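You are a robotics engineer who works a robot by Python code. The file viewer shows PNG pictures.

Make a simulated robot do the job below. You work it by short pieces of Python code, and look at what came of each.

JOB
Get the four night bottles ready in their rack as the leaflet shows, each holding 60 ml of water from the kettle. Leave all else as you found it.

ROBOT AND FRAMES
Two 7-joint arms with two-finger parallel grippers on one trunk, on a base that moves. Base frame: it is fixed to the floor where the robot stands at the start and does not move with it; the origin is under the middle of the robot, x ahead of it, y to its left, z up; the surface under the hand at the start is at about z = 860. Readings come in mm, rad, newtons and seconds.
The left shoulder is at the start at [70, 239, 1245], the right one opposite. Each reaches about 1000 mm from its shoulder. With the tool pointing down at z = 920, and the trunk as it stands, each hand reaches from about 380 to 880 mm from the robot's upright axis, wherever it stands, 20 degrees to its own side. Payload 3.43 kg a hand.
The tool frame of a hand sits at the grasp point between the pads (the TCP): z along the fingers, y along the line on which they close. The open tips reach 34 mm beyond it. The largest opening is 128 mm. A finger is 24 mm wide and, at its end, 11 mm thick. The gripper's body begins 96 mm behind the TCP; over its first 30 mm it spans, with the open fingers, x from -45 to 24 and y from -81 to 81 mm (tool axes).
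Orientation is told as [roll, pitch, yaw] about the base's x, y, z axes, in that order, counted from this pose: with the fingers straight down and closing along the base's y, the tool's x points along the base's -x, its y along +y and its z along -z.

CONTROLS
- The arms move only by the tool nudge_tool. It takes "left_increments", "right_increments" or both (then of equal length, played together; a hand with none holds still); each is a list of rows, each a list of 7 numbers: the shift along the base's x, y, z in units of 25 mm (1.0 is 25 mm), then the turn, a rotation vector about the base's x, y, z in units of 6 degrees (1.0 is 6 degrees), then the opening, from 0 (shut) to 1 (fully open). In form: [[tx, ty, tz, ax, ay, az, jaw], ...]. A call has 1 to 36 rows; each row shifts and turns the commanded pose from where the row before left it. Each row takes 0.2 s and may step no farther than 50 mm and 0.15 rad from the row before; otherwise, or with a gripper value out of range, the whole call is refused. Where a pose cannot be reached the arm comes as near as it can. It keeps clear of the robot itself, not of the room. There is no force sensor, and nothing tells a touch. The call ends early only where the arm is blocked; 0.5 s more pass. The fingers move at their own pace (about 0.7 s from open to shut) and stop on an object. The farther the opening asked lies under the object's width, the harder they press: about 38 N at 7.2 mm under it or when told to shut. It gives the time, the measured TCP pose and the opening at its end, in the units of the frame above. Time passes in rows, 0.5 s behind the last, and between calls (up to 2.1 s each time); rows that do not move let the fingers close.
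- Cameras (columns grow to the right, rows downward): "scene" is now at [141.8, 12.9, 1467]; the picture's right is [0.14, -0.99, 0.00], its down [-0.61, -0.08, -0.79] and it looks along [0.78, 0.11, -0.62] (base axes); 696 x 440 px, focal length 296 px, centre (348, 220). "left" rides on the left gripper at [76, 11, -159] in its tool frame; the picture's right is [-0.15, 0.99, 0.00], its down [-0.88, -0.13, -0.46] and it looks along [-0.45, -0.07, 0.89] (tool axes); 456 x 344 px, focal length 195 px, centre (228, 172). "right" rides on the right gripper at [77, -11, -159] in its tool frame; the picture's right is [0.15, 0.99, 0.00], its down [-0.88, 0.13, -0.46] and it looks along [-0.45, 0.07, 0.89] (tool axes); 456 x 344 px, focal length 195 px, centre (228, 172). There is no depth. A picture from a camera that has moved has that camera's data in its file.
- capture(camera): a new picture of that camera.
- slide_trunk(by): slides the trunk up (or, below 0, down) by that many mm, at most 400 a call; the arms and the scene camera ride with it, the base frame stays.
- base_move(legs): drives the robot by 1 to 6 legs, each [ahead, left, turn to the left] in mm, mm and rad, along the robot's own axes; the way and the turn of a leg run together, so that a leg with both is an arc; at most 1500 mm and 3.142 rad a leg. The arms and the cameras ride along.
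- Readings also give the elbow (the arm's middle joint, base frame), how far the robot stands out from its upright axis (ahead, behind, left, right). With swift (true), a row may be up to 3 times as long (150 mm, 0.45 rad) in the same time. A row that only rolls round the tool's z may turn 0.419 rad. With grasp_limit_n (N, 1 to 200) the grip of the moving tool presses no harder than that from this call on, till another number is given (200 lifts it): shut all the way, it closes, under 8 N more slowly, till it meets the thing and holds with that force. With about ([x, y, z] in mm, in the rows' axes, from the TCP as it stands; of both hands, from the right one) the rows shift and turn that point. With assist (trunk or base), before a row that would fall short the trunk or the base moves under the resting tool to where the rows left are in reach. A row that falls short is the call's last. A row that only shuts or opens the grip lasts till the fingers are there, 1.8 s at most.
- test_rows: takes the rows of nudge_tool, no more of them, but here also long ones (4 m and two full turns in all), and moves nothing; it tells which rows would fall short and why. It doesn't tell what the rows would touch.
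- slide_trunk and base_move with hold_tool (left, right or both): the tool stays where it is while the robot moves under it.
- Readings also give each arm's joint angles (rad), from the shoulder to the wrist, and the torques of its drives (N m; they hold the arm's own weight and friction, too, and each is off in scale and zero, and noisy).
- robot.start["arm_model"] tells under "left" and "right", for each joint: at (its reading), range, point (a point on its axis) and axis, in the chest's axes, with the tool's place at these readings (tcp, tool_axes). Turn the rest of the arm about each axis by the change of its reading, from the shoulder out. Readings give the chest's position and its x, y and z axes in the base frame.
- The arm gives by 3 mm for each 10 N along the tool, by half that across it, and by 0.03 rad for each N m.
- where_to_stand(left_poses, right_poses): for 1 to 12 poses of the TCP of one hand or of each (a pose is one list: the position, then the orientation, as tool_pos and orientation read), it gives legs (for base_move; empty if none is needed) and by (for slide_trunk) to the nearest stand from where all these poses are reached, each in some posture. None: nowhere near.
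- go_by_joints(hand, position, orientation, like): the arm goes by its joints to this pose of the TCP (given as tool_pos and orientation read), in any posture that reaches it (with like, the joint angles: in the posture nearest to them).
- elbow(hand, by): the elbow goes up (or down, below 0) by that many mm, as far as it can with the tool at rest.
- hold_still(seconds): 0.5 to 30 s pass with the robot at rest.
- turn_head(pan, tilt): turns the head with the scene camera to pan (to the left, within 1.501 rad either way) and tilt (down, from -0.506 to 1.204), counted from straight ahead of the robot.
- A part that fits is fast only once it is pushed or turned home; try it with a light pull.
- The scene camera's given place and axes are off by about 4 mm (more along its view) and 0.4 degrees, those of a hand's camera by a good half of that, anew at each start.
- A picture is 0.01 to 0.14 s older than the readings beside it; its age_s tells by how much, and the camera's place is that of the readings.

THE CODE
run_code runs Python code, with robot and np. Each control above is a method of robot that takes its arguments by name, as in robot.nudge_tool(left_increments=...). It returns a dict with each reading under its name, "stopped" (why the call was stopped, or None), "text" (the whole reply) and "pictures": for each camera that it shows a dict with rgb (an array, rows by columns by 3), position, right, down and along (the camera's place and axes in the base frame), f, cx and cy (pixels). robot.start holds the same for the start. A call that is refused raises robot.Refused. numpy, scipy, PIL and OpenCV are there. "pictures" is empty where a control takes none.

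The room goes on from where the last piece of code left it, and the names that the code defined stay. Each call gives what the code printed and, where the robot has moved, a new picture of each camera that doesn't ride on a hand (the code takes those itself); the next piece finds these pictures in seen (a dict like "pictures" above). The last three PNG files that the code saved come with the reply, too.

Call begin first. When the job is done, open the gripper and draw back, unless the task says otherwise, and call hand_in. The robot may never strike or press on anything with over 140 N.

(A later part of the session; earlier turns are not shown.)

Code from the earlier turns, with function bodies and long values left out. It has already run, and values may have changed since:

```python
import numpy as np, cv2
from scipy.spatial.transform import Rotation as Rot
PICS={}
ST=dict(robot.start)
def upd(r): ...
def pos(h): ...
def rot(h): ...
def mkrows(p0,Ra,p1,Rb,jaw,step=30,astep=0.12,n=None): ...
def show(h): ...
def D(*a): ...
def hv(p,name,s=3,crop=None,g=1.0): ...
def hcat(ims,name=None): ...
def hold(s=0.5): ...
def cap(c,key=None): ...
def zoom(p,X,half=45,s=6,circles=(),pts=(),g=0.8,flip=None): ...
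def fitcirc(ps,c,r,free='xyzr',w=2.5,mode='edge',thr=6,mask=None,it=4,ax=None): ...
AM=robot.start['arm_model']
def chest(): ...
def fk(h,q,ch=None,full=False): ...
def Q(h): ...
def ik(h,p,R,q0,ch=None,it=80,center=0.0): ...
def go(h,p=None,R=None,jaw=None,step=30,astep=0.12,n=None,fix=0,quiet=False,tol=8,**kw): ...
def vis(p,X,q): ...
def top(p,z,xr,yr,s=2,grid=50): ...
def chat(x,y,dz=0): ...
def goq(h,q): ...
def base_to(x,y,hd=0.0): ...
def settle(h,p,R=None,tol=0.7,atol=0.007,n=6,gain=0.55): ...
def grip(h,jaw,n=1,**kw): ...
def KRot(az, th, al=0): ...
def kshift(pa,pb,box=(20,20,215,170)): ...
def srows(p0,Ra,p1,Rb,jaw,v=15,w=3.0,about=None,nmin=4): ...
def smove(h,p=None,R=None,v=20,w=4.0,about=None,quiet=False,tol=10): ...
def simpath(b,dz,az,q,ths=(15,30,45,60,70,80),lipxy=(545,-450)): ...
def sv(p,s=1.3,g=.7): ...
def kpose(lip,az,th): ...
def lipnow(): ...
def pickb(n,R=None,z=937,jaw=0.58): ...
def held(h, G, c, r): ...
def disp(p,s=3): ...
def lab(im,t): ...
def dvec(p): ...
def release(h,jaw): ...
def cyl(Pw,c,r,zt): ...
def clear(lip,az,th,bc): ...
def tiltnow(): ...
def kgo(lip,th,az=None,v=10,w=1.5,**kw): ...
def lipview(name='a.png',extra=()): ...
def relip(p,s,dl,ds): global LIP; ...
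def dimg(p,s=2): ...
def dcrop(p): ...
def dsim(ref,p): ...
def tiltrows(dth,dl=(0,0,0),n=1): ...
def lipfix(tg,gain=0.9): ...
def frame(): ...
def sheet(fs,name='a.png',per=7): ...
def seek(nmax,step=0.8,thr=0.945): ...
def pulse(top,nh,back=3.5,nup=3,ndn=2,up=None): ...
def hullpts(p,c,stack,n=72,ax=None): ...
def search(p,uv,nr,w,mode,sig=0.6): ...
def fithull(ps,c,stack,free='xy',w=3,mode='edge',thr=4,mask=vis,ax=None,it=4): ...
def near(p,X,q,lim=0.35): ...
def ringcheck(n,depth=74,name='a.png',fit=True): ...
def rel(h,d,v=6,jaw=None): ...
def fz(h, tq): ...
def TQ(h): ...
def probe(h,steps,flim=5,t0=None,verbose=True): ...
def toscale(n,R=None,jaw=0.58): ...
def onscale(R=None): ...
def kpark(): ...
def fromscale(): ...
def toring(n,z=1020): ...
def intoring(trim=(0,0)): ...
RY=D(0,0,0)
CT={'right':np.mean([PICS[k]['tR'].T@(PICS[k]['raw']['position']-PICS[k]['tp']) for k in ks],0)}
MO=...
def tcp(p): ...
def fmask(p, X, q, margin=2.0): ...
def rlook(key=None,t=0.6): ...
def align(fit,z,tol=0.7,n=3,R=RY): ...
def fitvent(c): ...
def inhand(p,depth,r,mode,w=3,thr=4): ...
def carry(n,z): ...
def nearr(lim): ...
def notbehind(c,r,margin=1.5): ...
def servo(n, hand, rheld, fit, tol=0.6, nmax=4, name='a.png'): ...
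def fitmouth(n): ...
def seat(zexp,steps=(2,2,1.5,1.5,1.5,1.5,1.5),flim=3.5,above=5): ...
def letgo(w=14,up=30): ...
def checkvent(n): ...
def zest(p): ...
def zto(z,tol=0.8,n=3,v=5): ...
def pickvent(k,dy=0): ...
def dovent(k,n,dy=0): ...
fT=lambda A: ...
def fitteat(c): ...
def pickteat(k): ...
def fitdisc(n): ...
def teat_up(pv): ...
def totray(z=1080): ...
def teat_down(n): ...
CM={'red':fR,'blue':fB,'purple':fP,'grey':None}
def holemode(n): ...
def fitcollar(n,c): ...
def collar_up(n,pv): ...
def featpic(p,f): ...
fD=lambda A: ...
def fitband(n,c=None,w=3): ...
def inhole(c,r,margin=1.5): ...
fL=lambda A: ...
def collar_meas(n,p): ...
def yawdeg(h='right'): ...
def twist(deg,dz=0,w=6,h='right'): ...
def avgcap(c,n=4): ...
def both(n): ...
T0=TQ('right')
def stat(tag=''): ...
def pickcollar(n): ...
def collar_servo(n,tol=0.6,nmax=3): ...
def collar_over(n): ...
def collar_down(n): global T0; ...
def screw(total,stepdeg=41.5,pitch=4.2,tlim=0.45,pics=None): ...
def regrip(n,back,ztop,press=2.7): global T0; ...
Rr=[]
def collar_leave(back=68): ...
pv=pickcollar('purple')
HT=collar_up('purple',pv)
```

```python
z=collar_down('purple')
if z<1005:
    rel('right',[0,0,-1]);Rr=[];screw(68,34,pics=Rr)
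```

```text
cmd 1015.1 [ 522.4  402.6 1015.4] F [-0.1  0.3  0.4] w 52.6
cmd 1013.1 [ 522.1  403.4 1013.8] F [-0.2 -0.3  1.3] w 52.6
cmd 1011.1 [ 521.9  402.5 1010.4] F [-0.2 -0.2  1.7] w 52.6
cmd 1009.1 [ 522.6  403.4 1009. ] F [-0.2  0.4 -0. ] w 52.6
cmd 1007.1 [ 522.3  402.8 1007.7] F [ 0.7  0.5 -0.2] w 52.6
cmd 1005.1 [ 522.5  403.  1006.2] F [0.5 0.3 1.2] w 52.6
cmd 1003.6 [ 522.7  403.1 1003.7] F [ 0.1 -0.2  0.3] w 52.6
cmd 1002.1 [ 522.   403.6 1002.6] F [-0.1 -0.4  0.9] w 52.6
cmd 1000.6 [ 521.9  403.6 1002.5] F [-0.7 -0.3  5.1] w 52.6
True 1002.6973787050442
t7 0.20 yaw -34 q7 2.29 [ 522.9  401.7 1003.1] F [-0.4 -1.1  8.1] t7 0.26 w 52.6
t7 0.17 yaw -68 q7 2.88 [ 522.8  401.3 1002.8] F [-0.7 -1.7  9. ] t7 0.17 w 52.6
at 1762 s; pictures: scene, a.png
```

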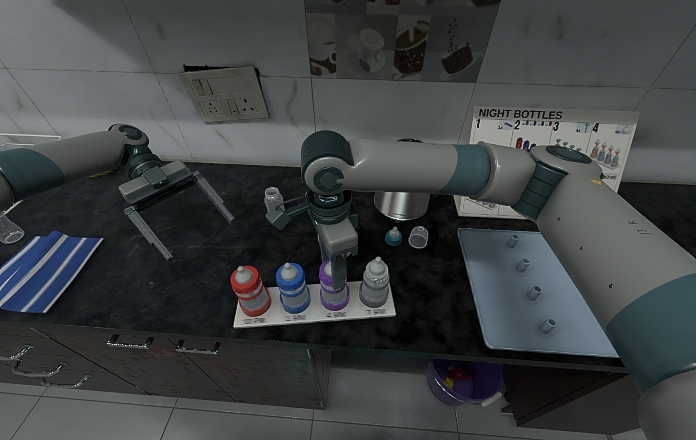

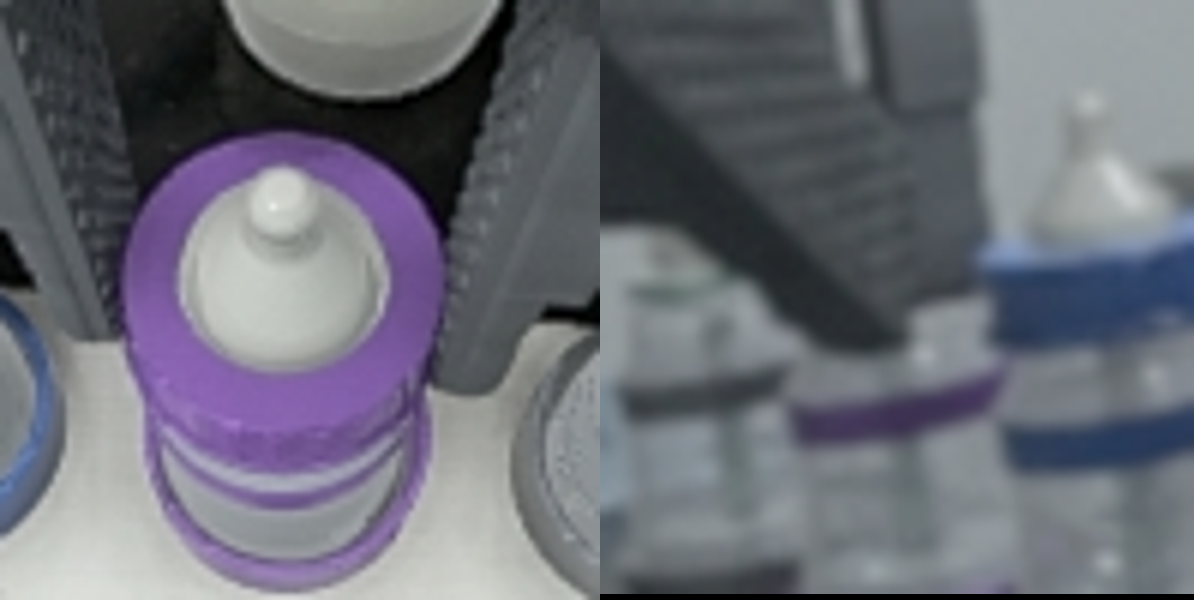

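```python
collar_leave();totray()
pv=pickcollar('grey')
```

```text
right width 57.4
right width 64.5
   target [ 596.2 -219.5  881.5] off [-0.4 -5.4] z 934.1
   target [ 595.2 -220.4  881.5] off [-0.2 -0.3] z 933.7
   target [ 595.8 -220.3  881.5] off [-0.1 -1.4] z 901.6
   target [ 595.4 -220.5  881.5] off [-0.2  0.6] z 903.2
right width 60.7
right width 52.3
F [0.44 0.52 0.44]
902.2578081934842
at 1788 s; pictures: scene, a.png
```

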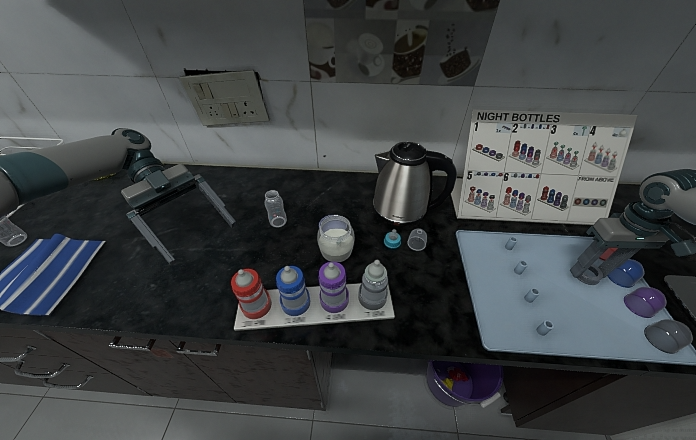

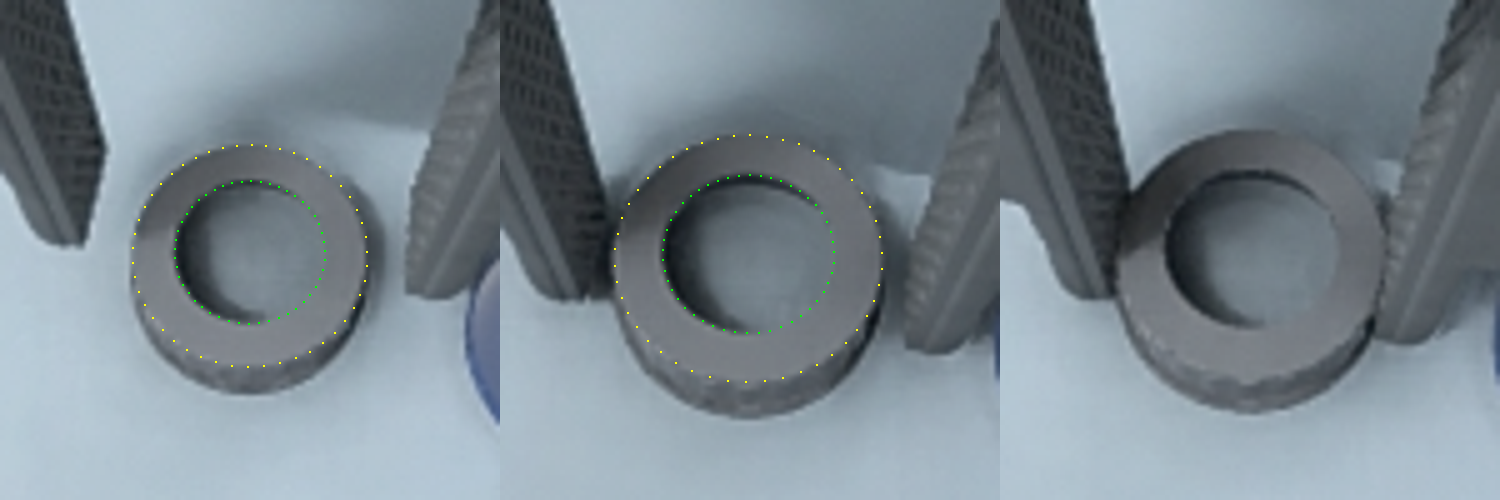

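```python
HT=collar_up('grey',pv);print(HT);collar_over('grey')
```

```text
in hand [-0.18 -0.03 20.76] [ 0.13 -0.58 20.75] 0.24589797630328072 0.2404022600198879 67 61
[-0.02 -0.31 39.26]
right pos [ 527.4  313.8 1059. ] ori deg [-0.06 -0.29  0.46] w 52.3 q [ 1.44  0.44 -1.41  2.09  1.51 -1.72  1.63] elb [508.8, -24.1, 1243.4] t 1801.3
held [ 527.4  312.9 1019.1] band off [ 4.2 -0.5] 0.13 21 flange off [ 3.3 -0.3] 0.24 31
   d [ 2.8 -0.9] band [ 2.9 -1.7] flange [ 2.7 -0.1]
held [ 529.2  312.  1020.3] band off [0.9 0.3] 0.14 22 flange off [-0.   0.2] 0.24 30
   d [-0.5 -0.3] band [-0.4 -0.9] flange [-0.6  0.4]
held [529.9 311.9 987.1] band off [0.1 0.7] 0.11 21 flange off [-0.2  0.9] 0.0 21
   d [-1.   0.3] band [-1.2 -0.5] flange [-0.8  1.1]
held [530.  312.  986.4] band off [1.3 0.7] 0.14 23 flange off [0.5 1. ] 0.12 21
   d [-0.1  0.3] band [-0.  -0.5] flange [-0.1  1.2]
at 1808 s; pictures: scene, c.png, b.png
```

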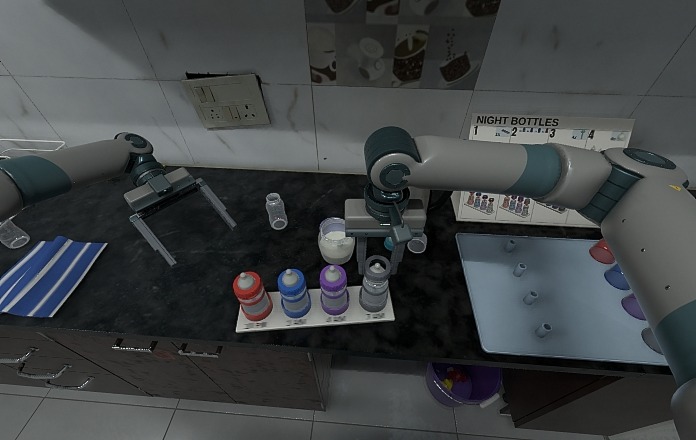

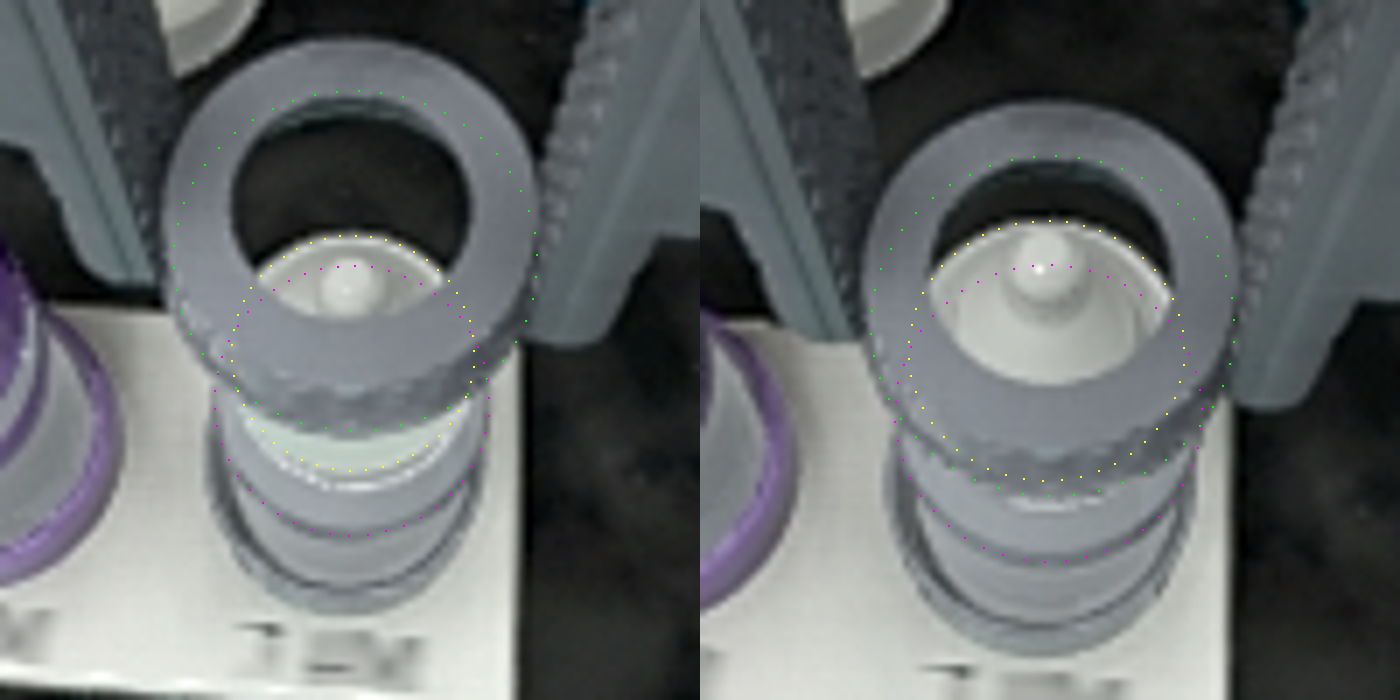

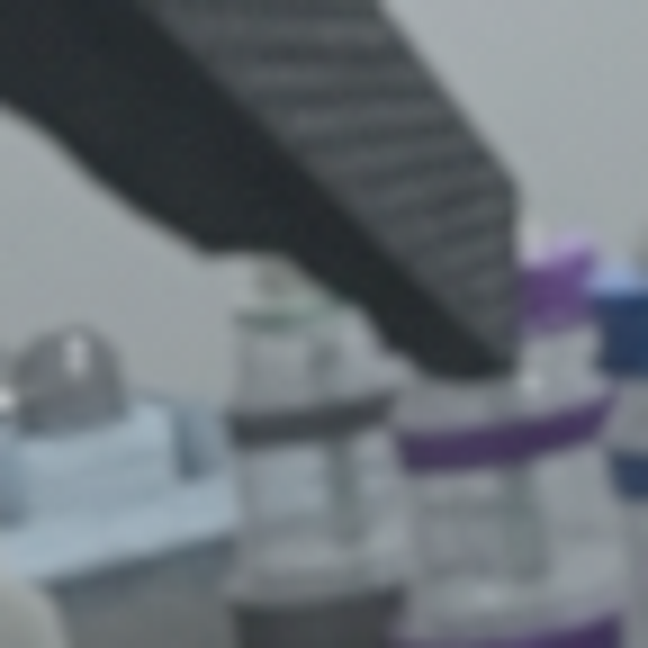

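```python
z=collar_down('grey')
if z<1005:
    rel('right',[0,0,-0.8]);Rr=[];screw(68,34,pics=Rr)
```

```text
cmd 1014.4 [ 529.5  312.1 1015.8] F [-0.3 -0.2  0.9] w 52.3
cmd 1012.4 [ 529.2  313.2 1013.2] F [-0.2 -0.6  1.3] w 52.3
cmd 1010.4 [ 529.8  311.8 1010.1] F [-0.7 -0.3  1.1] w 52.3
cmd 1008.4 [ 530.   312.5 1008.2] F [-0.1 -0.   2.4] w 52.3
cmd 1006.4 [ 529.5  312.8 1006.9] F [-0.4  0.2  1.7] w 52.3
cmd 1004.4 [ 528.8  312.8 1004. ] F [ 0.  -0.2  1.9] w 52.3
cmd 1002.9 [ 529.1  313.4 1002. ] F [-1.  -0.5  2. ] w 52.3
cmd 1001.4 [ 529.3  312.  1003.8] F [-2.8 -1.   5.8] w 52.3
True 1003.5059100004187
t7 0.21 yaw -34 q7 2.18 [ 529.3  311.8 1003.4] F [-3.5 -1.1 10.7] t7 0.18 w 52.3
t7 0.21 yaw -67 q7 2.77 [ 530.2  312.5 1002.4] F [-1.7 -2.2 10.4] t7 0.22 w 52.3
at 1824 s; pictures: scene, a.png
```

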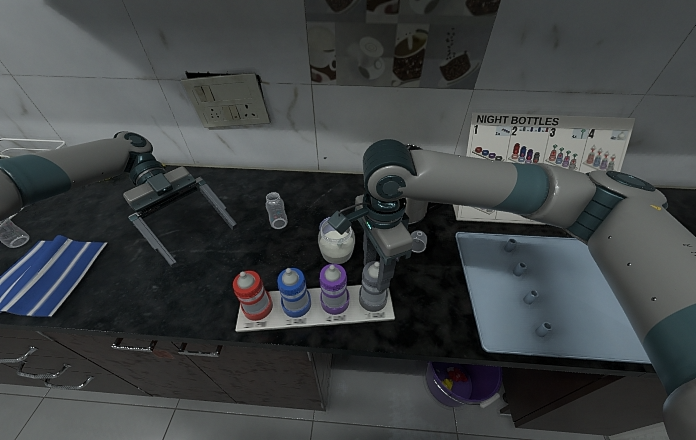

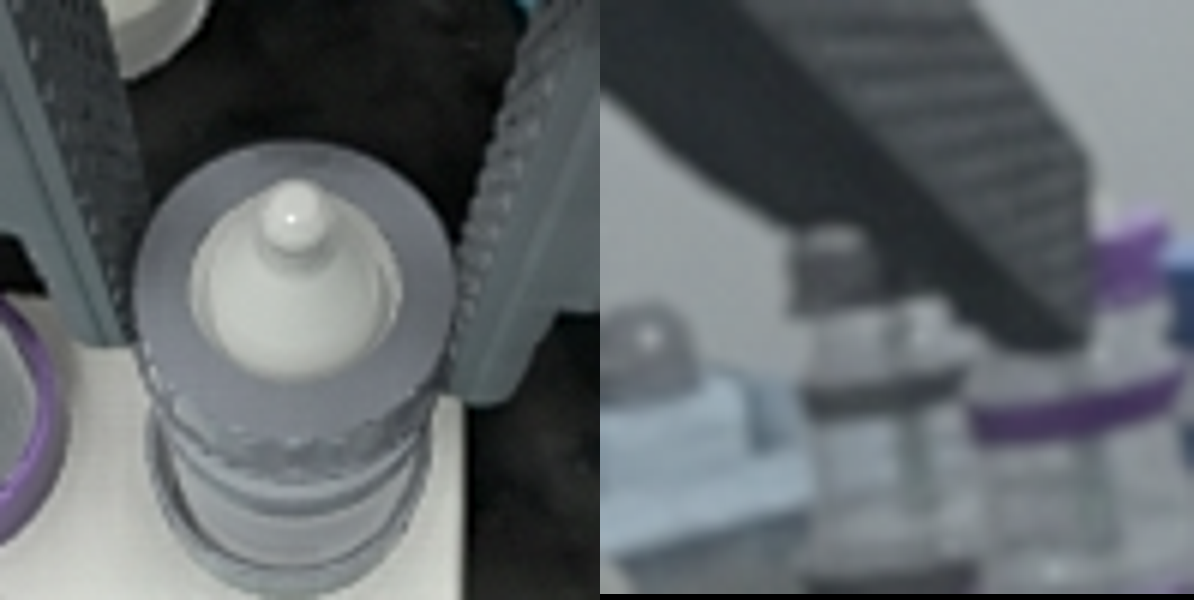

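```python
collar_leave();smove('right',[*pos('right')[:2],1090],RY,v=15)
print(np.array(AM['left']['range']));c0,C0=chest();print(c0,C0.round(3));print({k:v for k,v in ST.items() if 'base' in k or 'stand' in k or 'trunk' in k or 'out' in k})
rg=np.array(AM['left']['range']);rng=np.random.default_rng(0)
def sols(h,p,R,ch,n=30):
    rg=np.array(AM[h]['range']);out=[]
    for i in range(n):
        q,e=ik(h,p,R,rng.uniform(rg[:,0],rg[:,1])*0.8,ch,center=0.15)
        if e<1:
            m=np.minimum(q-rg[:,0],rg[:,1]-q).min()
            if not any(np.abs(q-o[1]).max()<0.5 for o in out): out.append((m,q))
    return sorted(out,key=lambda o:-o[0])
for dx,dy in ((0,0),(-130,-60)):
  ch=(c0+[dx,dy,0],C0)
  for nm,R in (('camdown',D(0,-70,4)),('camup',D(0,-70,4)@Rot.from_euler('z',180,degrees=True).as_matrix())):
    print(dx,dy,nm)
    for m,q in sols('left',[MO['purple'][0]-17,MO['purple'][1],933],R,ch)[:4]:
        tp,tR,pts,axs=fk('left',q,ch,True);print('  margin %.2f'%m,q.round(2),'elbow',pts[3].round(0),'wrist',pts[5].round(0))
```

```text
right width 56.6
right width 63.6
right pos [ 529.8  312.6 1090.8] ori deg [ 0.   -0.23  0.11] w 63.6 q [ 1.55  0.44 -1.42  2.07  1.62 -1.7   1.63] elb [509.2, -23.9, 1284.5] t 1831.2
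[[-1.15  2.97]
 [-0.4   2.57]
 [-2.57  2.57]
 [ 0.03  2.51]
 [-2.86  2.86]
 [-2.01  2.01]
 [-3.    3.  ]]
[  45.9  370.6 1283. ] [[ 1.  0.  0.]
 [ 0.  1.  0.]
 [-0. -0.  1.]]
{'trunk travel left (down, up)': [-764.0, 176.0], 'stands out': [758.0, 299.0, 613.0, 460.0], "right joints allow a turn about the tool's z of": [1.396, -4.538], "left joints allow a turn about the tool's z of": [1.047, -5.236], 'right hand out of reach, approached as far as the arm can': 'row 7 (row 7: joint 6, 7 at its end (1 is at the shoulder); short by 6.0 mm and 0.052 rad)', 'left hand out of reach, approached as far as the arm can': 'row 1 (row 1: joint 1, 2 at its end (1 is at the shoulder); short by 27.0 mm and 0.052 rad)'}
0 0 camdown
  margin 0.24 [ 0.06  0.18 -1.05  2.27  2.22  1.48 -2.23] elbow [153. 657. 858.] wrist [ 282.  385. 1014.]
  margin 0.24 [-0.24 -0.06 -0.74  2.27 -0.94 -1.1   0.62] elbow [ 35. 561. 863.] wrist [ 282.  385. 1014.]
0 0 camup
  margin 0.24 [ 0.02  0.15 -1.01  2.27  2.21  1.44  0.88] elbow [138. 648. 856.] wrist [ 282.  385. 1014.]
  margin 0.24 [ 0.2   0.24 -1.19  2.27 -0.88 -1.63 -2.11] elbow [207. 682. 871.] wrist [ 282.  385. 1014.]
-130 -60 camdown
  margin 0.38 [ 0.52  0.44 -1.18  2.13 -0.52 -1.54  1.24] elbow [191. 702. 941.] wrist [ 282.  385. 1014.]
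  margin 0.35 [ 0.   -0.05 -0.47  2.13 -0.61 -1.05  0.49] elbow [ 12. 514. 856.] wrist [ 282.  385. 1014.]
  margin 0.33 [ 0.19  0.22 -0.76  2.13  2.53  1.29 -2.29] elbow [ 86. 622. 873.] wrist [ 282.  385. 1014.]
-130 -60 camup
  margin 0.38 [ 0.26  0.29 -0.86  2.13 -0.6  -1.35 -2.19] elbow [111. 647. 886.] wrist [ 282.  385. 1014.]
  margin 0.38 [ 0.68  0.48 -1.38  2.13 -0.46 -1.63 -1.73] elbow [235. 718. 980.] wrist [ 282.  385. 1014.]
  margin 0.34 [ 0.04  0.02 -0.52  2.13  2.53  1.1   0.57] elbow [ 25. 539. 856.] wrist [ 282.  385. 1014.]
at 1831 s; pictures: scene
```

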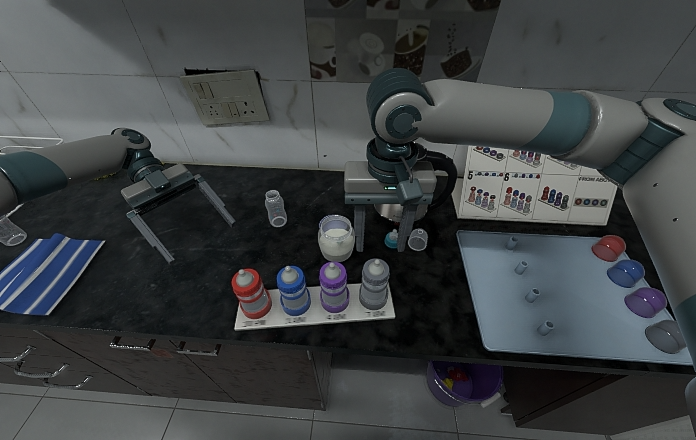

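```python
smove('left',[600,750,1100],None,v=20)
base_to(37.5-110,372.2);show('left');show('right');print(chest())
rows=[];pa=pos('left');Ra=rot('left')
for pb,Rb in (([470,750,1100],D(0,-65,-90)),([450,720,1080],D(0,-68,-40)),([430,640,1050],D(0,-70,4))):
    rows+=mkrows(pa,Ra,np.array(pb,float),Rb,1.0,30,0.12);pa=np.array(pb,float);Ra=Rb
print(len(rows));print(robot.test_rows(left_increments=[[float(x) for x in w] for w in rows])['text'])
```

```text
left pos [ 598.3  748.1 1099. ] ori deg [   0.17  -62.11 -131.95] w 127.9 q [ 1.59  0.9  -1.81  1.08  2.62 -1.95 -2.04] elb [400.2, 927.4, 1273.4] t 1833.6
base [-68.1, 372.2, -0.008] None 
left pos [ 495.8  743.  1099.1] ori deg [  -0.06  -62.22 -132.3 ] w 127.9 q [ 1.59  0.9  -1.81  1.08  2.62 -1.95 -2.04] elb [299.8, 921.5, 1273.2] t 1835.5
right pos [ 421.7  309.7 1090.3] ori deg [ 0.11 -0.06 -0.57] w 63.6 q [ 1.58  0.44 -1.42  2.07  1.64 -1.7   1.63] elb [396.7, -25.8, 1283.5] t 1835.5
(array([ -62.2,  371. , 1275.9]), array([[ 1.  ,  0.01,  0.01],
       [-0.01,  1.  ,  0.  ],
       [-0.01, -0.  ,  1.  ]]))
22
left hand would fall short: row 19, 20, 21, 22 (row 19: joint 4 at its end (1 is at the shoulder); short by 12.0 mm and 0.105 rad; the last pose is in reach with the trunk moved by 100.0 mm; with assist the robot looks for a place from which the rows are in reach)
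at 1836 s; pictures: scene
```

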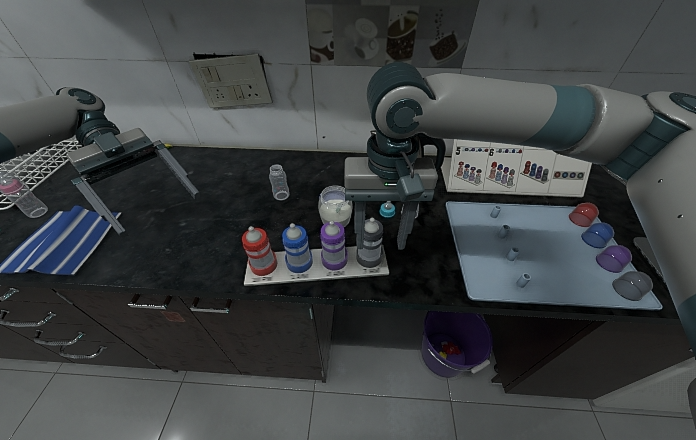

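```python
LF=D(0,-70,4)
WP=(([560,760,1090],D(0,-65,-90)),([560,750,1060],D(0,-68,-40)),([540,740,1020],LF),([440,720,970],LF),([430,572,960],LF))
rows=[];pa=pos('left');Ra=rot('left')
for pb,Rb in WP:
    rows+=mkrows(pa,Ra,np.array(pb,float),Rb,0.54,40,0.14);pa=np.array(pb,float);Ra=Rb
print(len(rows));print(robot.test_rows(left_increments=[[float(x) for x in w] for w in rows])['text'])
q=Q('left')
for pb,Rb in WP:
    q,e=ik('left',pb,Rb,q);tp,tR,pts,axs=fk('left',q,None,True);print(q.round(2),round(e,1),pts[3].round(),pts[5].round())
```

```text
26
left hand would fall short: row 24, 25 (row 24: joint 4 at its end (1 is at the shoulder); short by 12.0 mm and 0.0 rad; another posture of the arm reaches the last pose; with assist the robot looks for a place from which the rows are in reach)
[ 1.55  1.11 -1.79  1.2   2.81 -1.38 -1.74] 0.0 [ 230.  975. 1263.] [ 560.  974. 1190.]
[ 1.58  1.42 -1.94  1.93  2.68 -0.15 -1.3 ] 0.0 [ 105. 1027. 1265.] [ 392.  891. 1148.]
[ 1.83  1.09 -2.53  2.31  2.84  1.23 -1.03] 14.4 [ 225.  977. 1304.] [ 319.  724. 1101.]
[ 1.55  1.11 -2.55  2.47  2.63  1.51 -1.02] 0.0 [ 217.  982. 1244.] [ 219.  705. 1051.]
[ 1.3   0.64 -2.29  2.49  2.81  1.99 -1.06] 3.3 [ 347.  842. 1158.] [ 211.  556. 1039.]
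at 1836 s; pictures: scene
```

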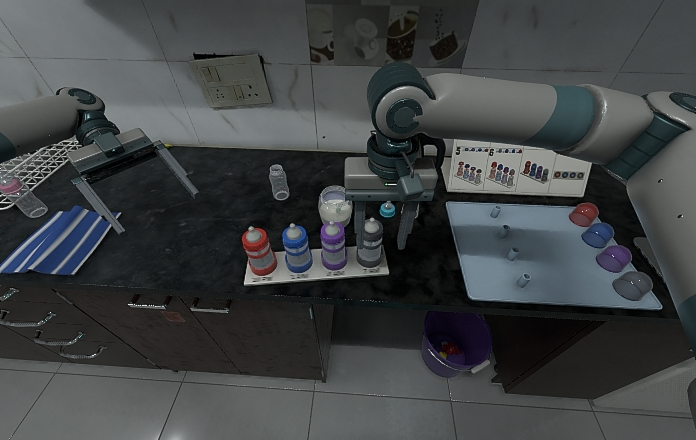

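```python
upd(robot.slide_trunk(by=100));show('left');show('right');print(chest()[0])
for n,dx in (('red',75),('red',17),('grey',75),('grey',17)):
    print(n,dx)
    for m,q in sols('left',[MO[n][0]-dx,MO[n][1],927+dx*0.364],LF,None)[:4]:
        tp,tR,pts,axs=fk('left',q,None,True);print('  margin %.2f'%m,q.round(2),'elbow',pts[3].round(0),'wrist',pts[5].round(0))
```

```text
left pos [ 493.7  743.5 1198.9] ori deg [   0.11  -61.99 -132.47] w 127.9 q [ 1.59  0.9  -1.81  1.08  2.62 -1.95 -2.04] elb [300.8, 919.9, 1375.7] t 1837.5
right pos [ 421.6  309.  1189.9] ori deg [ 0.11 -0.17 -0.57] w 63.6 q [ 1.57  0.44 -1.42  2.07  1.63 -1.7   1.63] elb [393.8, -27.0, 1380.2] t 1837.5
[ -64.3  372.  1376.7]
red 75
  margin 0.28 [-0.12  0.55 -0.69  2.24  2.43  1.08 -2.01] elbow [-13. 814. 999.] wrist [ 209.  562. 1035.]
  margin 0.28 [ 0.38  0.79 -1.37  2.24  2.44  1.45 -1.57] elbow [ 133.  889. 1077.] wrist [ 209.  562. 1035.]
  margin 0.28 [-0.34  0.13 -0.25  2.24 -0.49 -0.75  0.54] elbow [-107.  660.  965.] wrist [ 209.  562. 1035.]
  margin 0.28 [-0.06  0.6  -0.78  2.24 -0.72 -1.14  1.2 ] elbow [   8.  833. 1010.] wrist [ 209.  562. 1035.]
red 17
  margin 0.43 [ 0.1   0.6  -0.85  2.08 -0.66 -1.11  1.28] elbow [  63.  832. 1014.] wrist [ 267.  562. 1014.]
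  margin 0.43 [ 0.55  0.76 -1.47  2.08 -0.61 -1.4   1.68] elbow [ 183.  879. 1095.] wrist [ 267.  562. 1014.]
  margin 0.42 [-0.23  0.02 -0.15  2.08 -0.36 -0.67  0.36] elbow [-61. 615. 952.] wrist [ 267.  562. 1014.]
  margin 0.38 [ 0.02  0.54 -0.73  2.08  2.48  1.04 -1.96] elbow [ 39. 811. 999.] wrist [ 267.  562. 1014.]
grey 75
  margin 0.35 [ 0.04 -0.05 -0.94  1.85  2.13  1.21 -2.12] elbow [ 41. 563. 952.] wrist [ 232.  297. 1035.]
  margin 0.29 [-0.04 -0.12 -0.83  1.85 -1.06 -1.1   0.95] elbow [  7. 536. 954.] wrist [ 232.  297. 1035.]
  margin 0.07 [ 1.38 -0.27 -2.49  1.85 -2.75  1.91 -0.48] elbow [ 397.  472. 1273.] wrist [ 232.  297. 1035.]
grey 17
  margin 0.51 [ 0.46  0.11 -1.3   1.7  -0.73 -1.48  1.38] elbow [200. 622. 995.] wrist [ 290.  297. 1014.]
  margin 0.45 [ 0.31  0.05 -1.1   1.7   2.3   1.33 -1.9 ] elbow [146. 600. 972.] wrist [ 290.  297. 1014.]
at 1837 s; pictures: scene
```

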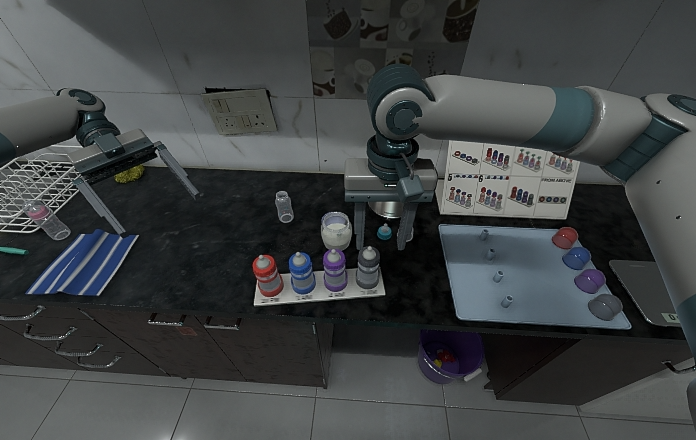

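```python
smove('right',[430,250,1110],RY,v=20)
WP=(([550,740,1160],D(0,-65,-90)),([560,730,1120],D(0,-68,-40)),([540,720,1060],LF))
rows=[];pa=pos('left');Ra=rot('left')
for pb,Rb in WP:
    rows+=mkrows(pa,Ra,np.array(pb,float),Rb,0.54,40,0.14);pa=np.array(pb,float);Ra=Rb
t=robot.test_rows(left_increments=[[float(x) for x in w] for w in rows])['text'];print(t)
if 'short' not in t:
    for pb,Rb in WP: go('left',pb,Rb,jaw=0.54,step=25,astep=0.09)
```

```text
right pos [ 430.3  249.1 1109.3] ori deg [ 0.17 -0.06 -0.06] w 63.6 q [ 1.44  0.59 -1.49  2.11  1.47 -1.63  1.5 ] elb [368.1, -82.1, 1330.6] t 1839.5
every row is in reach
left pos [ 550.7  741.3 1159.2] ori deg [ -0.11 -65.26 -90.01] w 68.6 q [ 1.24  1.12 -1.38  1.29  2.62 -1.35 -1.64] elb [210.5, 979.6, 1313.1] t 1841.9
left pos [ 558.2  728.8 1122.1] ori deg [  0.46 -67.67 -40.51] w 68.6 q [ 1.18  1.39 -1.58  1.95  2.34 -0.09 -1.03] elb [109.4, 1023.1, 1333.3] t 1845.3
left pos [ 540.9  719.8 1059.5] ori deg [ -0.06 -70.02   4.35] w 68.6 q [ 1.42  1.09 -2.18  2.24  2.8   1.27 -1.13] elb [221.6, 973.0, 1321.9] t 1848.6
at 1849 s; pictures: scene
```

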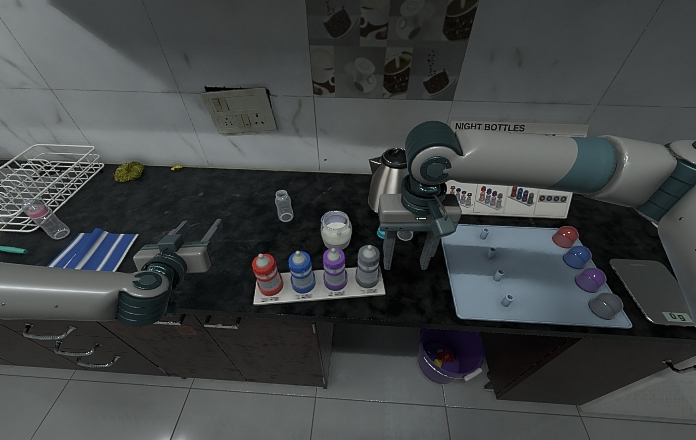

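```python
upd(robot.elbow(hand='left',by=-200));show('left')
go('left',[430,700,985],LF,step=20)
go('left',[MO['red'][0]-80,MO['red'][1]-5.6,927+80*0.364],LF,step=20)
hold(.6);pl=cap('left');hv(pl,'a.png',3,g=.8)
```

```text
left pos [ 541.1  719.6 1059.9] ori deg [ -0.17 -69.9    4.35] w 68.6 q [ 0.58  1.12 -1.13  2.24  2.86  1.13 -1.59] elb [134.0, 980.0, 1201.6] t 1850.9
left pos [430.  702.1 984.4] ori deg [ -0.06 -70.02   4.35] w 68.6 q [ 0.29  1.12 -1.22  2.31  2.48  1.24 -1.42] elb [78.6, 979.2, 1172.6] t 1852.8
left pos [424.2 570.5 957.1] ori deg [ -0.17 -70.42   3.9 ] w 68.6 q [ 0.29  0.76 -1.28  2.26  2.4   1.43 -1.64] elb [113.0, 881.3, 1062.3] t 1854.8
at 1855 s; pictures: scene, a.png
```

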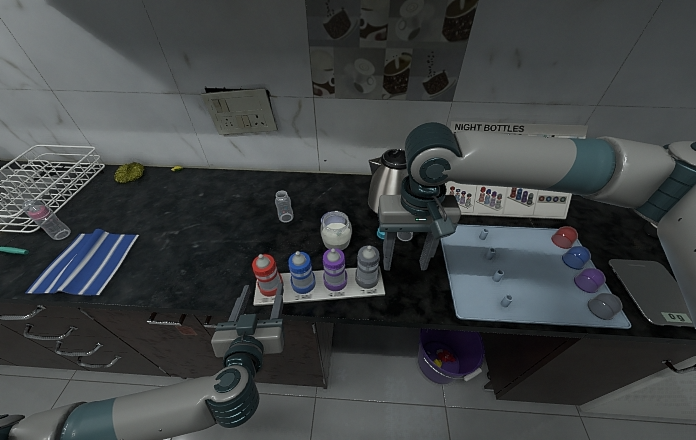

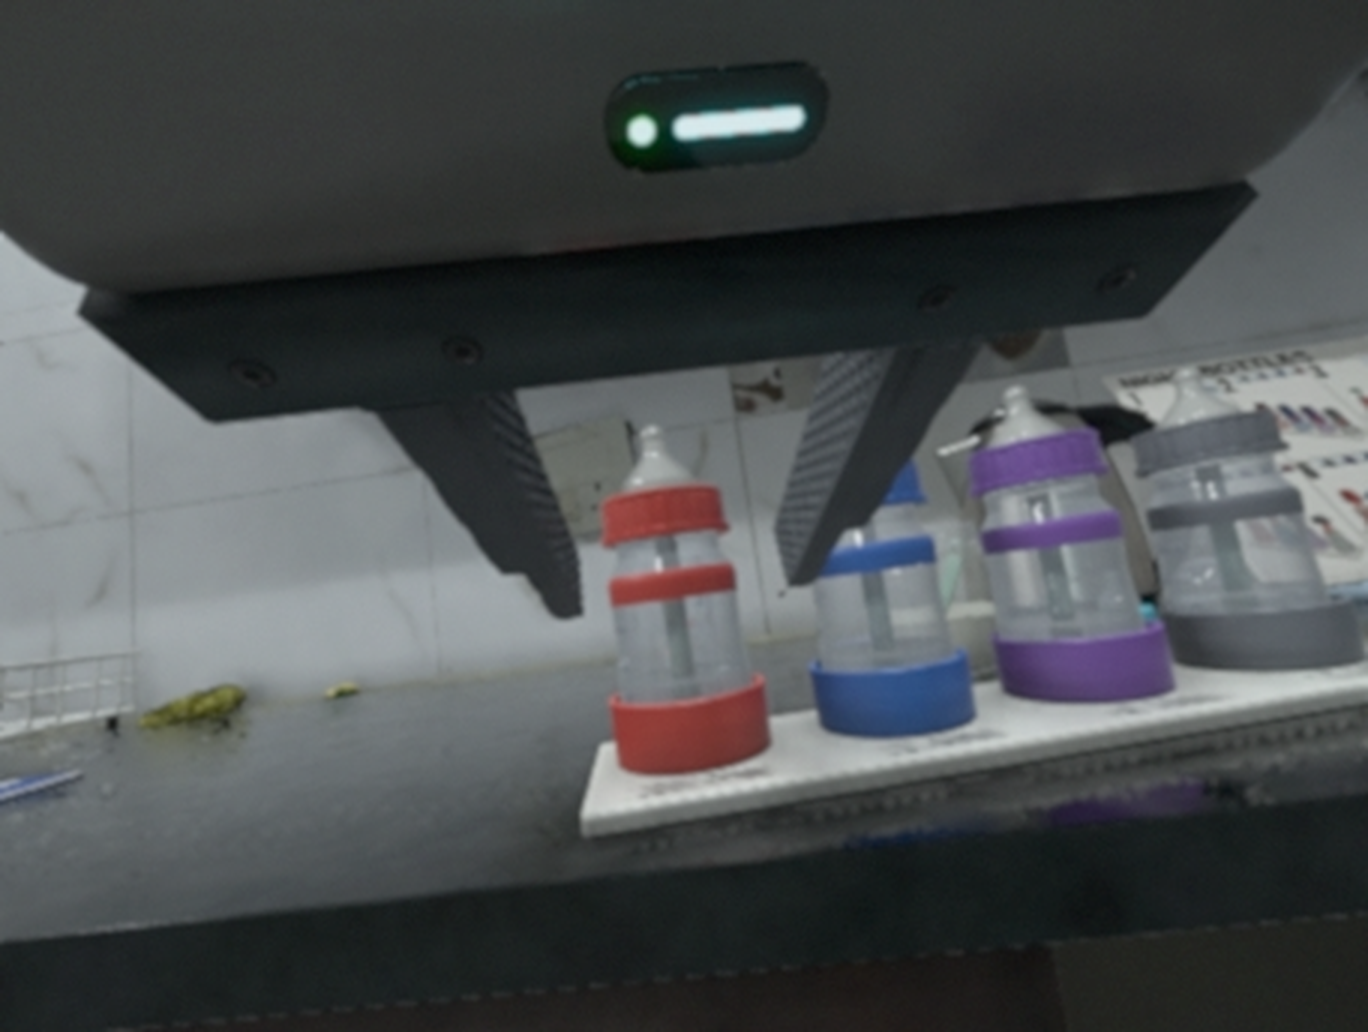

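```python
def llook(t=0.6):
    hold(t);return cap('left')
def ltcp(p):
    return p['position']-p['tR']@LOFF
LOFF=np.mean([(lambda p:p['tR'].T@(p['position']-p['tp']))(PICS[k]) for k in PICS if k.startswith('cl')],0); print(LOFF)
def lmask(p,X,q,margin=2.0):
    Rt=p['tR'];t0=ltcp(p);c=Rt.T@(p['position']-t0);Xt=(X-t0)@Rt;w=ST['left_grip_width']/2;ok=np.ones(len(X),bool)
    for s_ in np.linspace(0.3,1,50):
        Y=c+(Xt-c)*s_;th=np.where(Y[:,2]>8,12,20)
        ok&=~((np.abs(Y[:,0])<12+margin)&(np.abs(Y[:,1])>w-margin)&(np.abs(Y[:,1])<w+th+margin)&(Y[:,2]<34+margin))
    return ok
for n in ('red','blue','purple'):
    x,e,m=fithull([pl],[*MO[n],938.5],[(-4.5,28.3),(4.5,28.3)],'xyz',w=3,mode=CM[n],mask=lmask);print(n,x,e,m)
    x,e,m=fithull([pl],[*MO[n],883],[(-12.5,33),(12.5,33)],'yzr',w=3,mode=CM[n],mask=lmask);print(n,'ring',x,e,m)
hcat([zoom(pl,[*MO['red'],930],65,7,circles=[([*MO['red'],934],28.3),([*MO['red'],943],28.3),([*MO['red'],896],33),([*MO['red'],959],27),([*MO['red'],977.5],26.3)])],'a.png')
```

```text
[  76.67   11.12 -158.73]
red [519.38 578.96 940.73   0.  ] 0.16 70
red ring [505.   577.96 884.08  -0.54] 0.25 66
blue [494.13 498.88 940.52   0.  ] 0.19 34
blue ring [512.8  490.31 884.1   -0.76] 0.27 66
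purple [534.78 394.36 941.06   0.  ] 0.12 67
purple ring [520.2  402.38 883.95  -0.88] 0.25 66
at 1855 s; pictures: a.png
```

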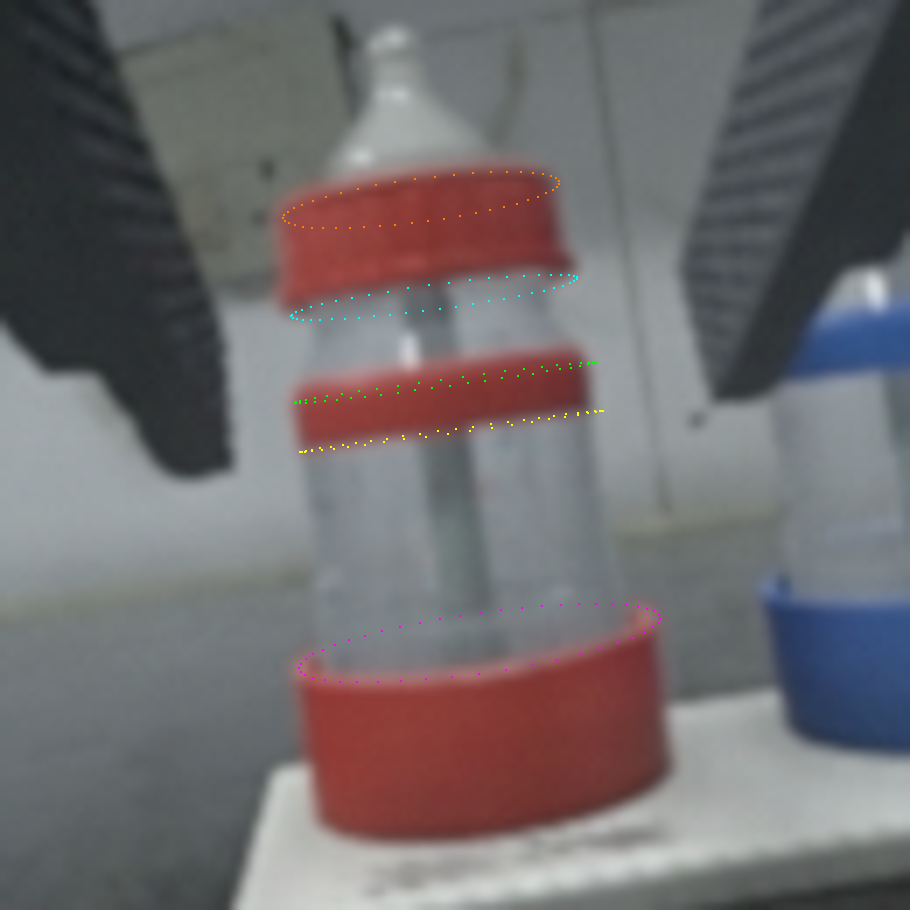

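```python
def ltcp(p): return p['raw']['position']-p['tR']@CT['left']
AX=LF[:,2]
def lband(n,p):
    x,e,m=fithull([p],[*MO[n],940.5],[(-5.5,27.4),(5.5,27.4)],'yz',w=3.5,mode=CM[n] or fD,mask=lmask);return x,e,m
def lapproach(n):
    p=llook();x,e,m=lband(n,p);print('band',x.round(1),e,m,'tcp',ltcp(p).round(1))
    yb=x[1];assert abs(yb-MO[n][1])<5
    tgt=np.array([MO[n][0],yb,922.5])-AX*17
    smove('left',tgt-AX*50,LF,v=10,quiet=True);smove('left',tgt,LF,v=8,quiet=True)
    for i in range(3):
        p=llook();x,e,m=fithull([p],[*MO[n],968],[(-9,26.6),(9,26.3)],'yz',w=4,mode=CM[n] or 'edge',mask=lambda p,X,q:lmask(p,X,q)&vis(p,X,q))
        xr,er,mr=fithull([p],[*MO[n],884],[(-12.5,32.3),(12.5,32.3)],'yz',w=4,mode=CM[n] or 'edge',mask=lmask)
        t=ltcp(p)+p['tR'][:,2]*17;print('  collar',x.round(1),e,m,'ring',xr.round(1),er,mr,'grip pt',t.round(1))
        dy=xr[1]-t[1]
        if abs(dy)<1.0 or i==2: break
        assert abs(dy)<5;rel('left',[0,dy*0.8,0])
    return p
p=lapproach('red');hv(p,'a.png',4,crop=(100,90,380,330),g=.8)
```

```text
Traceback (most recent call last):
  File "code161", line 4, in lband
    x,e,m=fithull([p],[*MO[n],940.5],[(-5.5,27.4),(5.5,27.4)],'yz',w=3.5,mode=CM[n] or fD,mask=lmask);return x,e,m
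          ~~~~~~~^^^^^^^^^^^^^^^^^^^^^^^^^^^^^^^^^^^^^^^^^^^^^^^^^^^^^^^^^^^^^^^^^^^^^^^^^^^^^^^^^^^^
  File "code70", line 23, in fithull
    if mask is not None: m&=mask(p,X,q)
                            ~~~~^^^^^^^
  File "code160", line 8, in lmask
    Rt=p['tR'];t0=ltcp(p);c=Rt.T@(p['position']-t0);Xt=(X-t0)@Rt;w=ST['left_grip_width']/2;ok=np.ones(len(X),bool)
                  ~~~~^^^
  File "code161", line 1, in ltcp
    def ltcp(p): return p['raw']['position']-p['tR']@CT['left']
                                                     ~~^^^^^^^^
KeyError: 'left'
at 1856 s; pictures: scene
```

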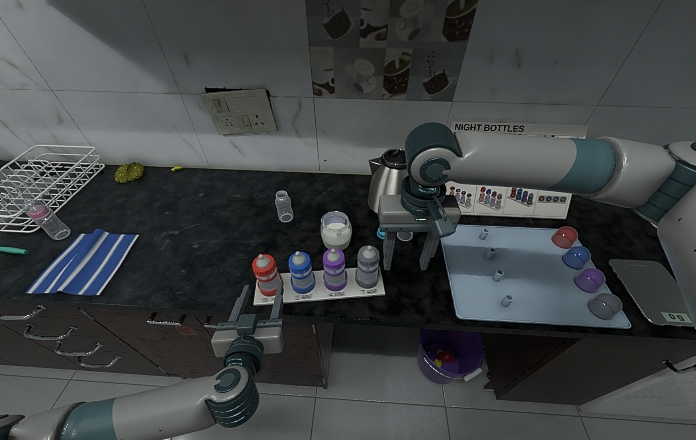

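```python
def ltcp(p): return p['position']-p['tR']@LOFF
p=lapproach('red');hv(p,'a.png',4,crop=(100,90,380,330),g=.8)
```

```text
band [505.  577.  940.3   0. ] 0.19 45 tcp [423.5 570.7 956.1]
  collar [505.  577.2 968.7   0. ] 0.12 38 ring [505.  577.1 884.5   0. ] 0.13 68 grip pt [502.8 577.2 924.2]
at 1861 s; pictures: scene, a.png
```

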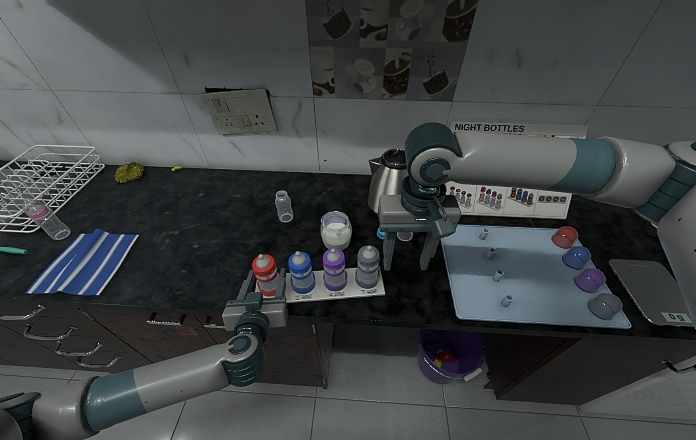

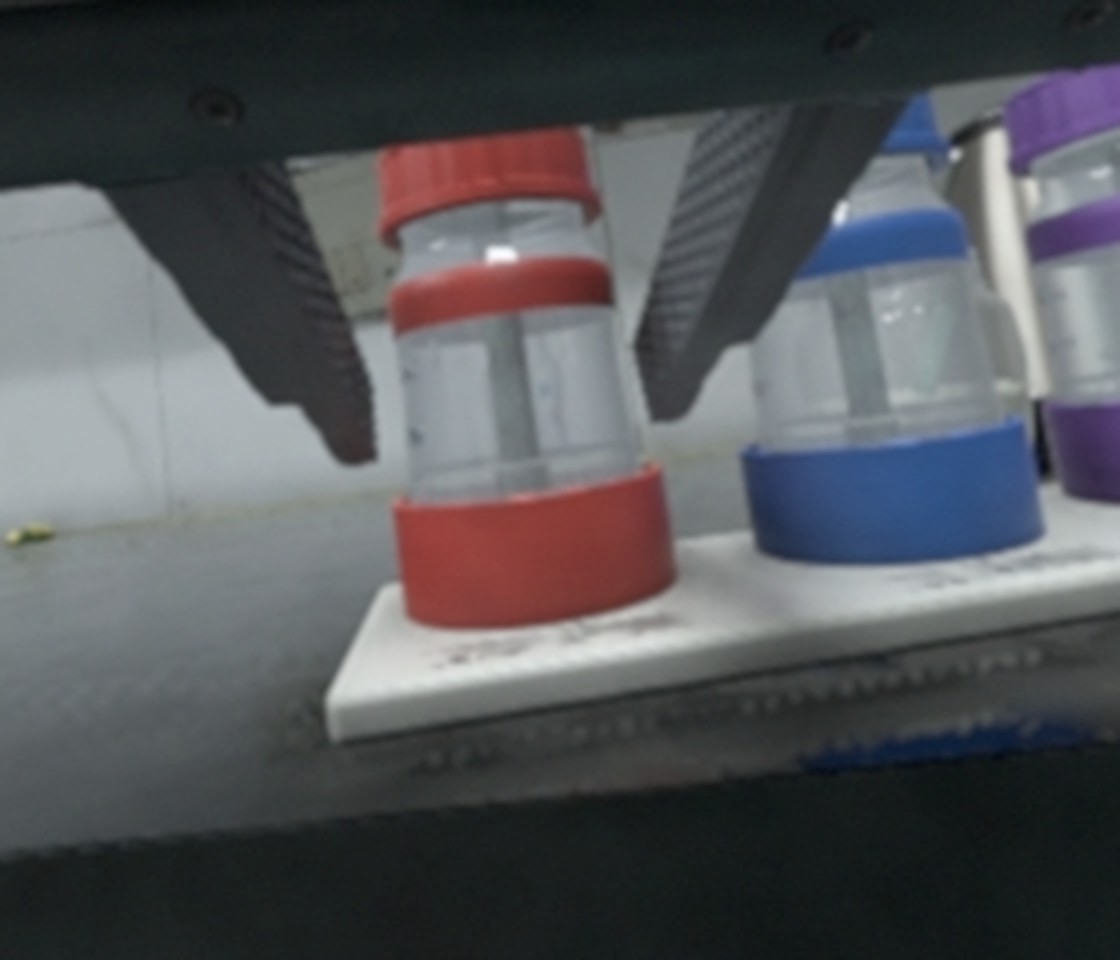

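```python
def rcollar(n,ztop,tolxy=1.0,tolz=1.0,dz=21.3,nmax=3):
    for i in range(nmax):
        p=rlook();x,e,m=fitcirc([p],[*MO[n],ztop],16.95,'xy',w=4,mode=holemode(n),thr=4,mask=fmask)
        d=np.r_[x[:2]-tcp(p)[:2],ztop+dz-zest(p)];print('   collar',x.round(1),round(e,2),m,'off',d.round(1))
        if np.linalg.norm(d[:2])<tolxy and abs(d[2])<tolz or i==nmax-1: break
        assert np.linalg.norm(d[:2])<7 and m>25;rel('right',d*[0.8,0.8,0.9],v=5)
    return zoom(p,x[:3],50,6,circles=[(x[:3],17),(x[:3],26.5)])
smove('right',[*MO['red'],1090],RY,v=25)
for i in range(2): r=twist(90,w=10);assert not r['stopped']
show('right');show('left')
a=rcollar('red',977.5,tolxy=1.5,tolz=4,dz=75)
rel('right',[0,0,-52],v=5)
b=rcollar('red',977.5);hcat([a,b],'a.png');show('left')
hv(cap('left'),'b.png',4,crop=(100,90,380,330),g=.8)
```

```text
right pos [ 504.6  579.  1089.9] ori deg [-0.29  0.17  0.11] w 63.6 q [ 1.44 -0.22 -1.53  1.18  1.43 -1.59  1.39] elb [406.7, 249.0, 1329.6] t 1865.9
right pos [ 502.6  578.6 1091.4] ori deg [  -0.06    0.   -179.85] w 63.6 q [ 1.49 -0.21 -1.59  1.2   1.5  -1.54 -1.74] elb [408.9, 250.8, 1340.0] t 1870.6
left pos [488.3 577.1 930.2] ori deg [ -0.29 -69.84   4.58] w 68.6 q [ 0.38  0.73 -1.24  2.08  2.49  1.31 -1.59] elb [139.9, 869.3, 1062.1] t 1870.6
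   collar [504.3 576.4 977.5  17. ] 0.19 72 off [  1.7  -1.1 -38.9]
   collar [503.4 577.2 977.5  17. ] 0.24 70 off [ 0.7  0.9 -3.8]
   collar [504.1 576.6 977.5  17. ] 0.38 48 off [-0.4 -1.4 -5.5]
   collar [503.3 575.9 977.5  17. ] 0.18 48 off [1.3 0.7 0.3]
   collar [504.5 577.5 977.5  17. ] 0.27 47 off [-0.1  0.8  0.3]
left pos [488.3 577.  930.2] ori deg [ -0.46 -69.79   4.47] w 68.6 q [ 0.38  0.73 -1.25  2.08  2.49  1.31 -1.59] elb [137.3, 869.3, 1062.3] t 1879.4
at 1879 s; pictures: scene, a.png, b.png
```

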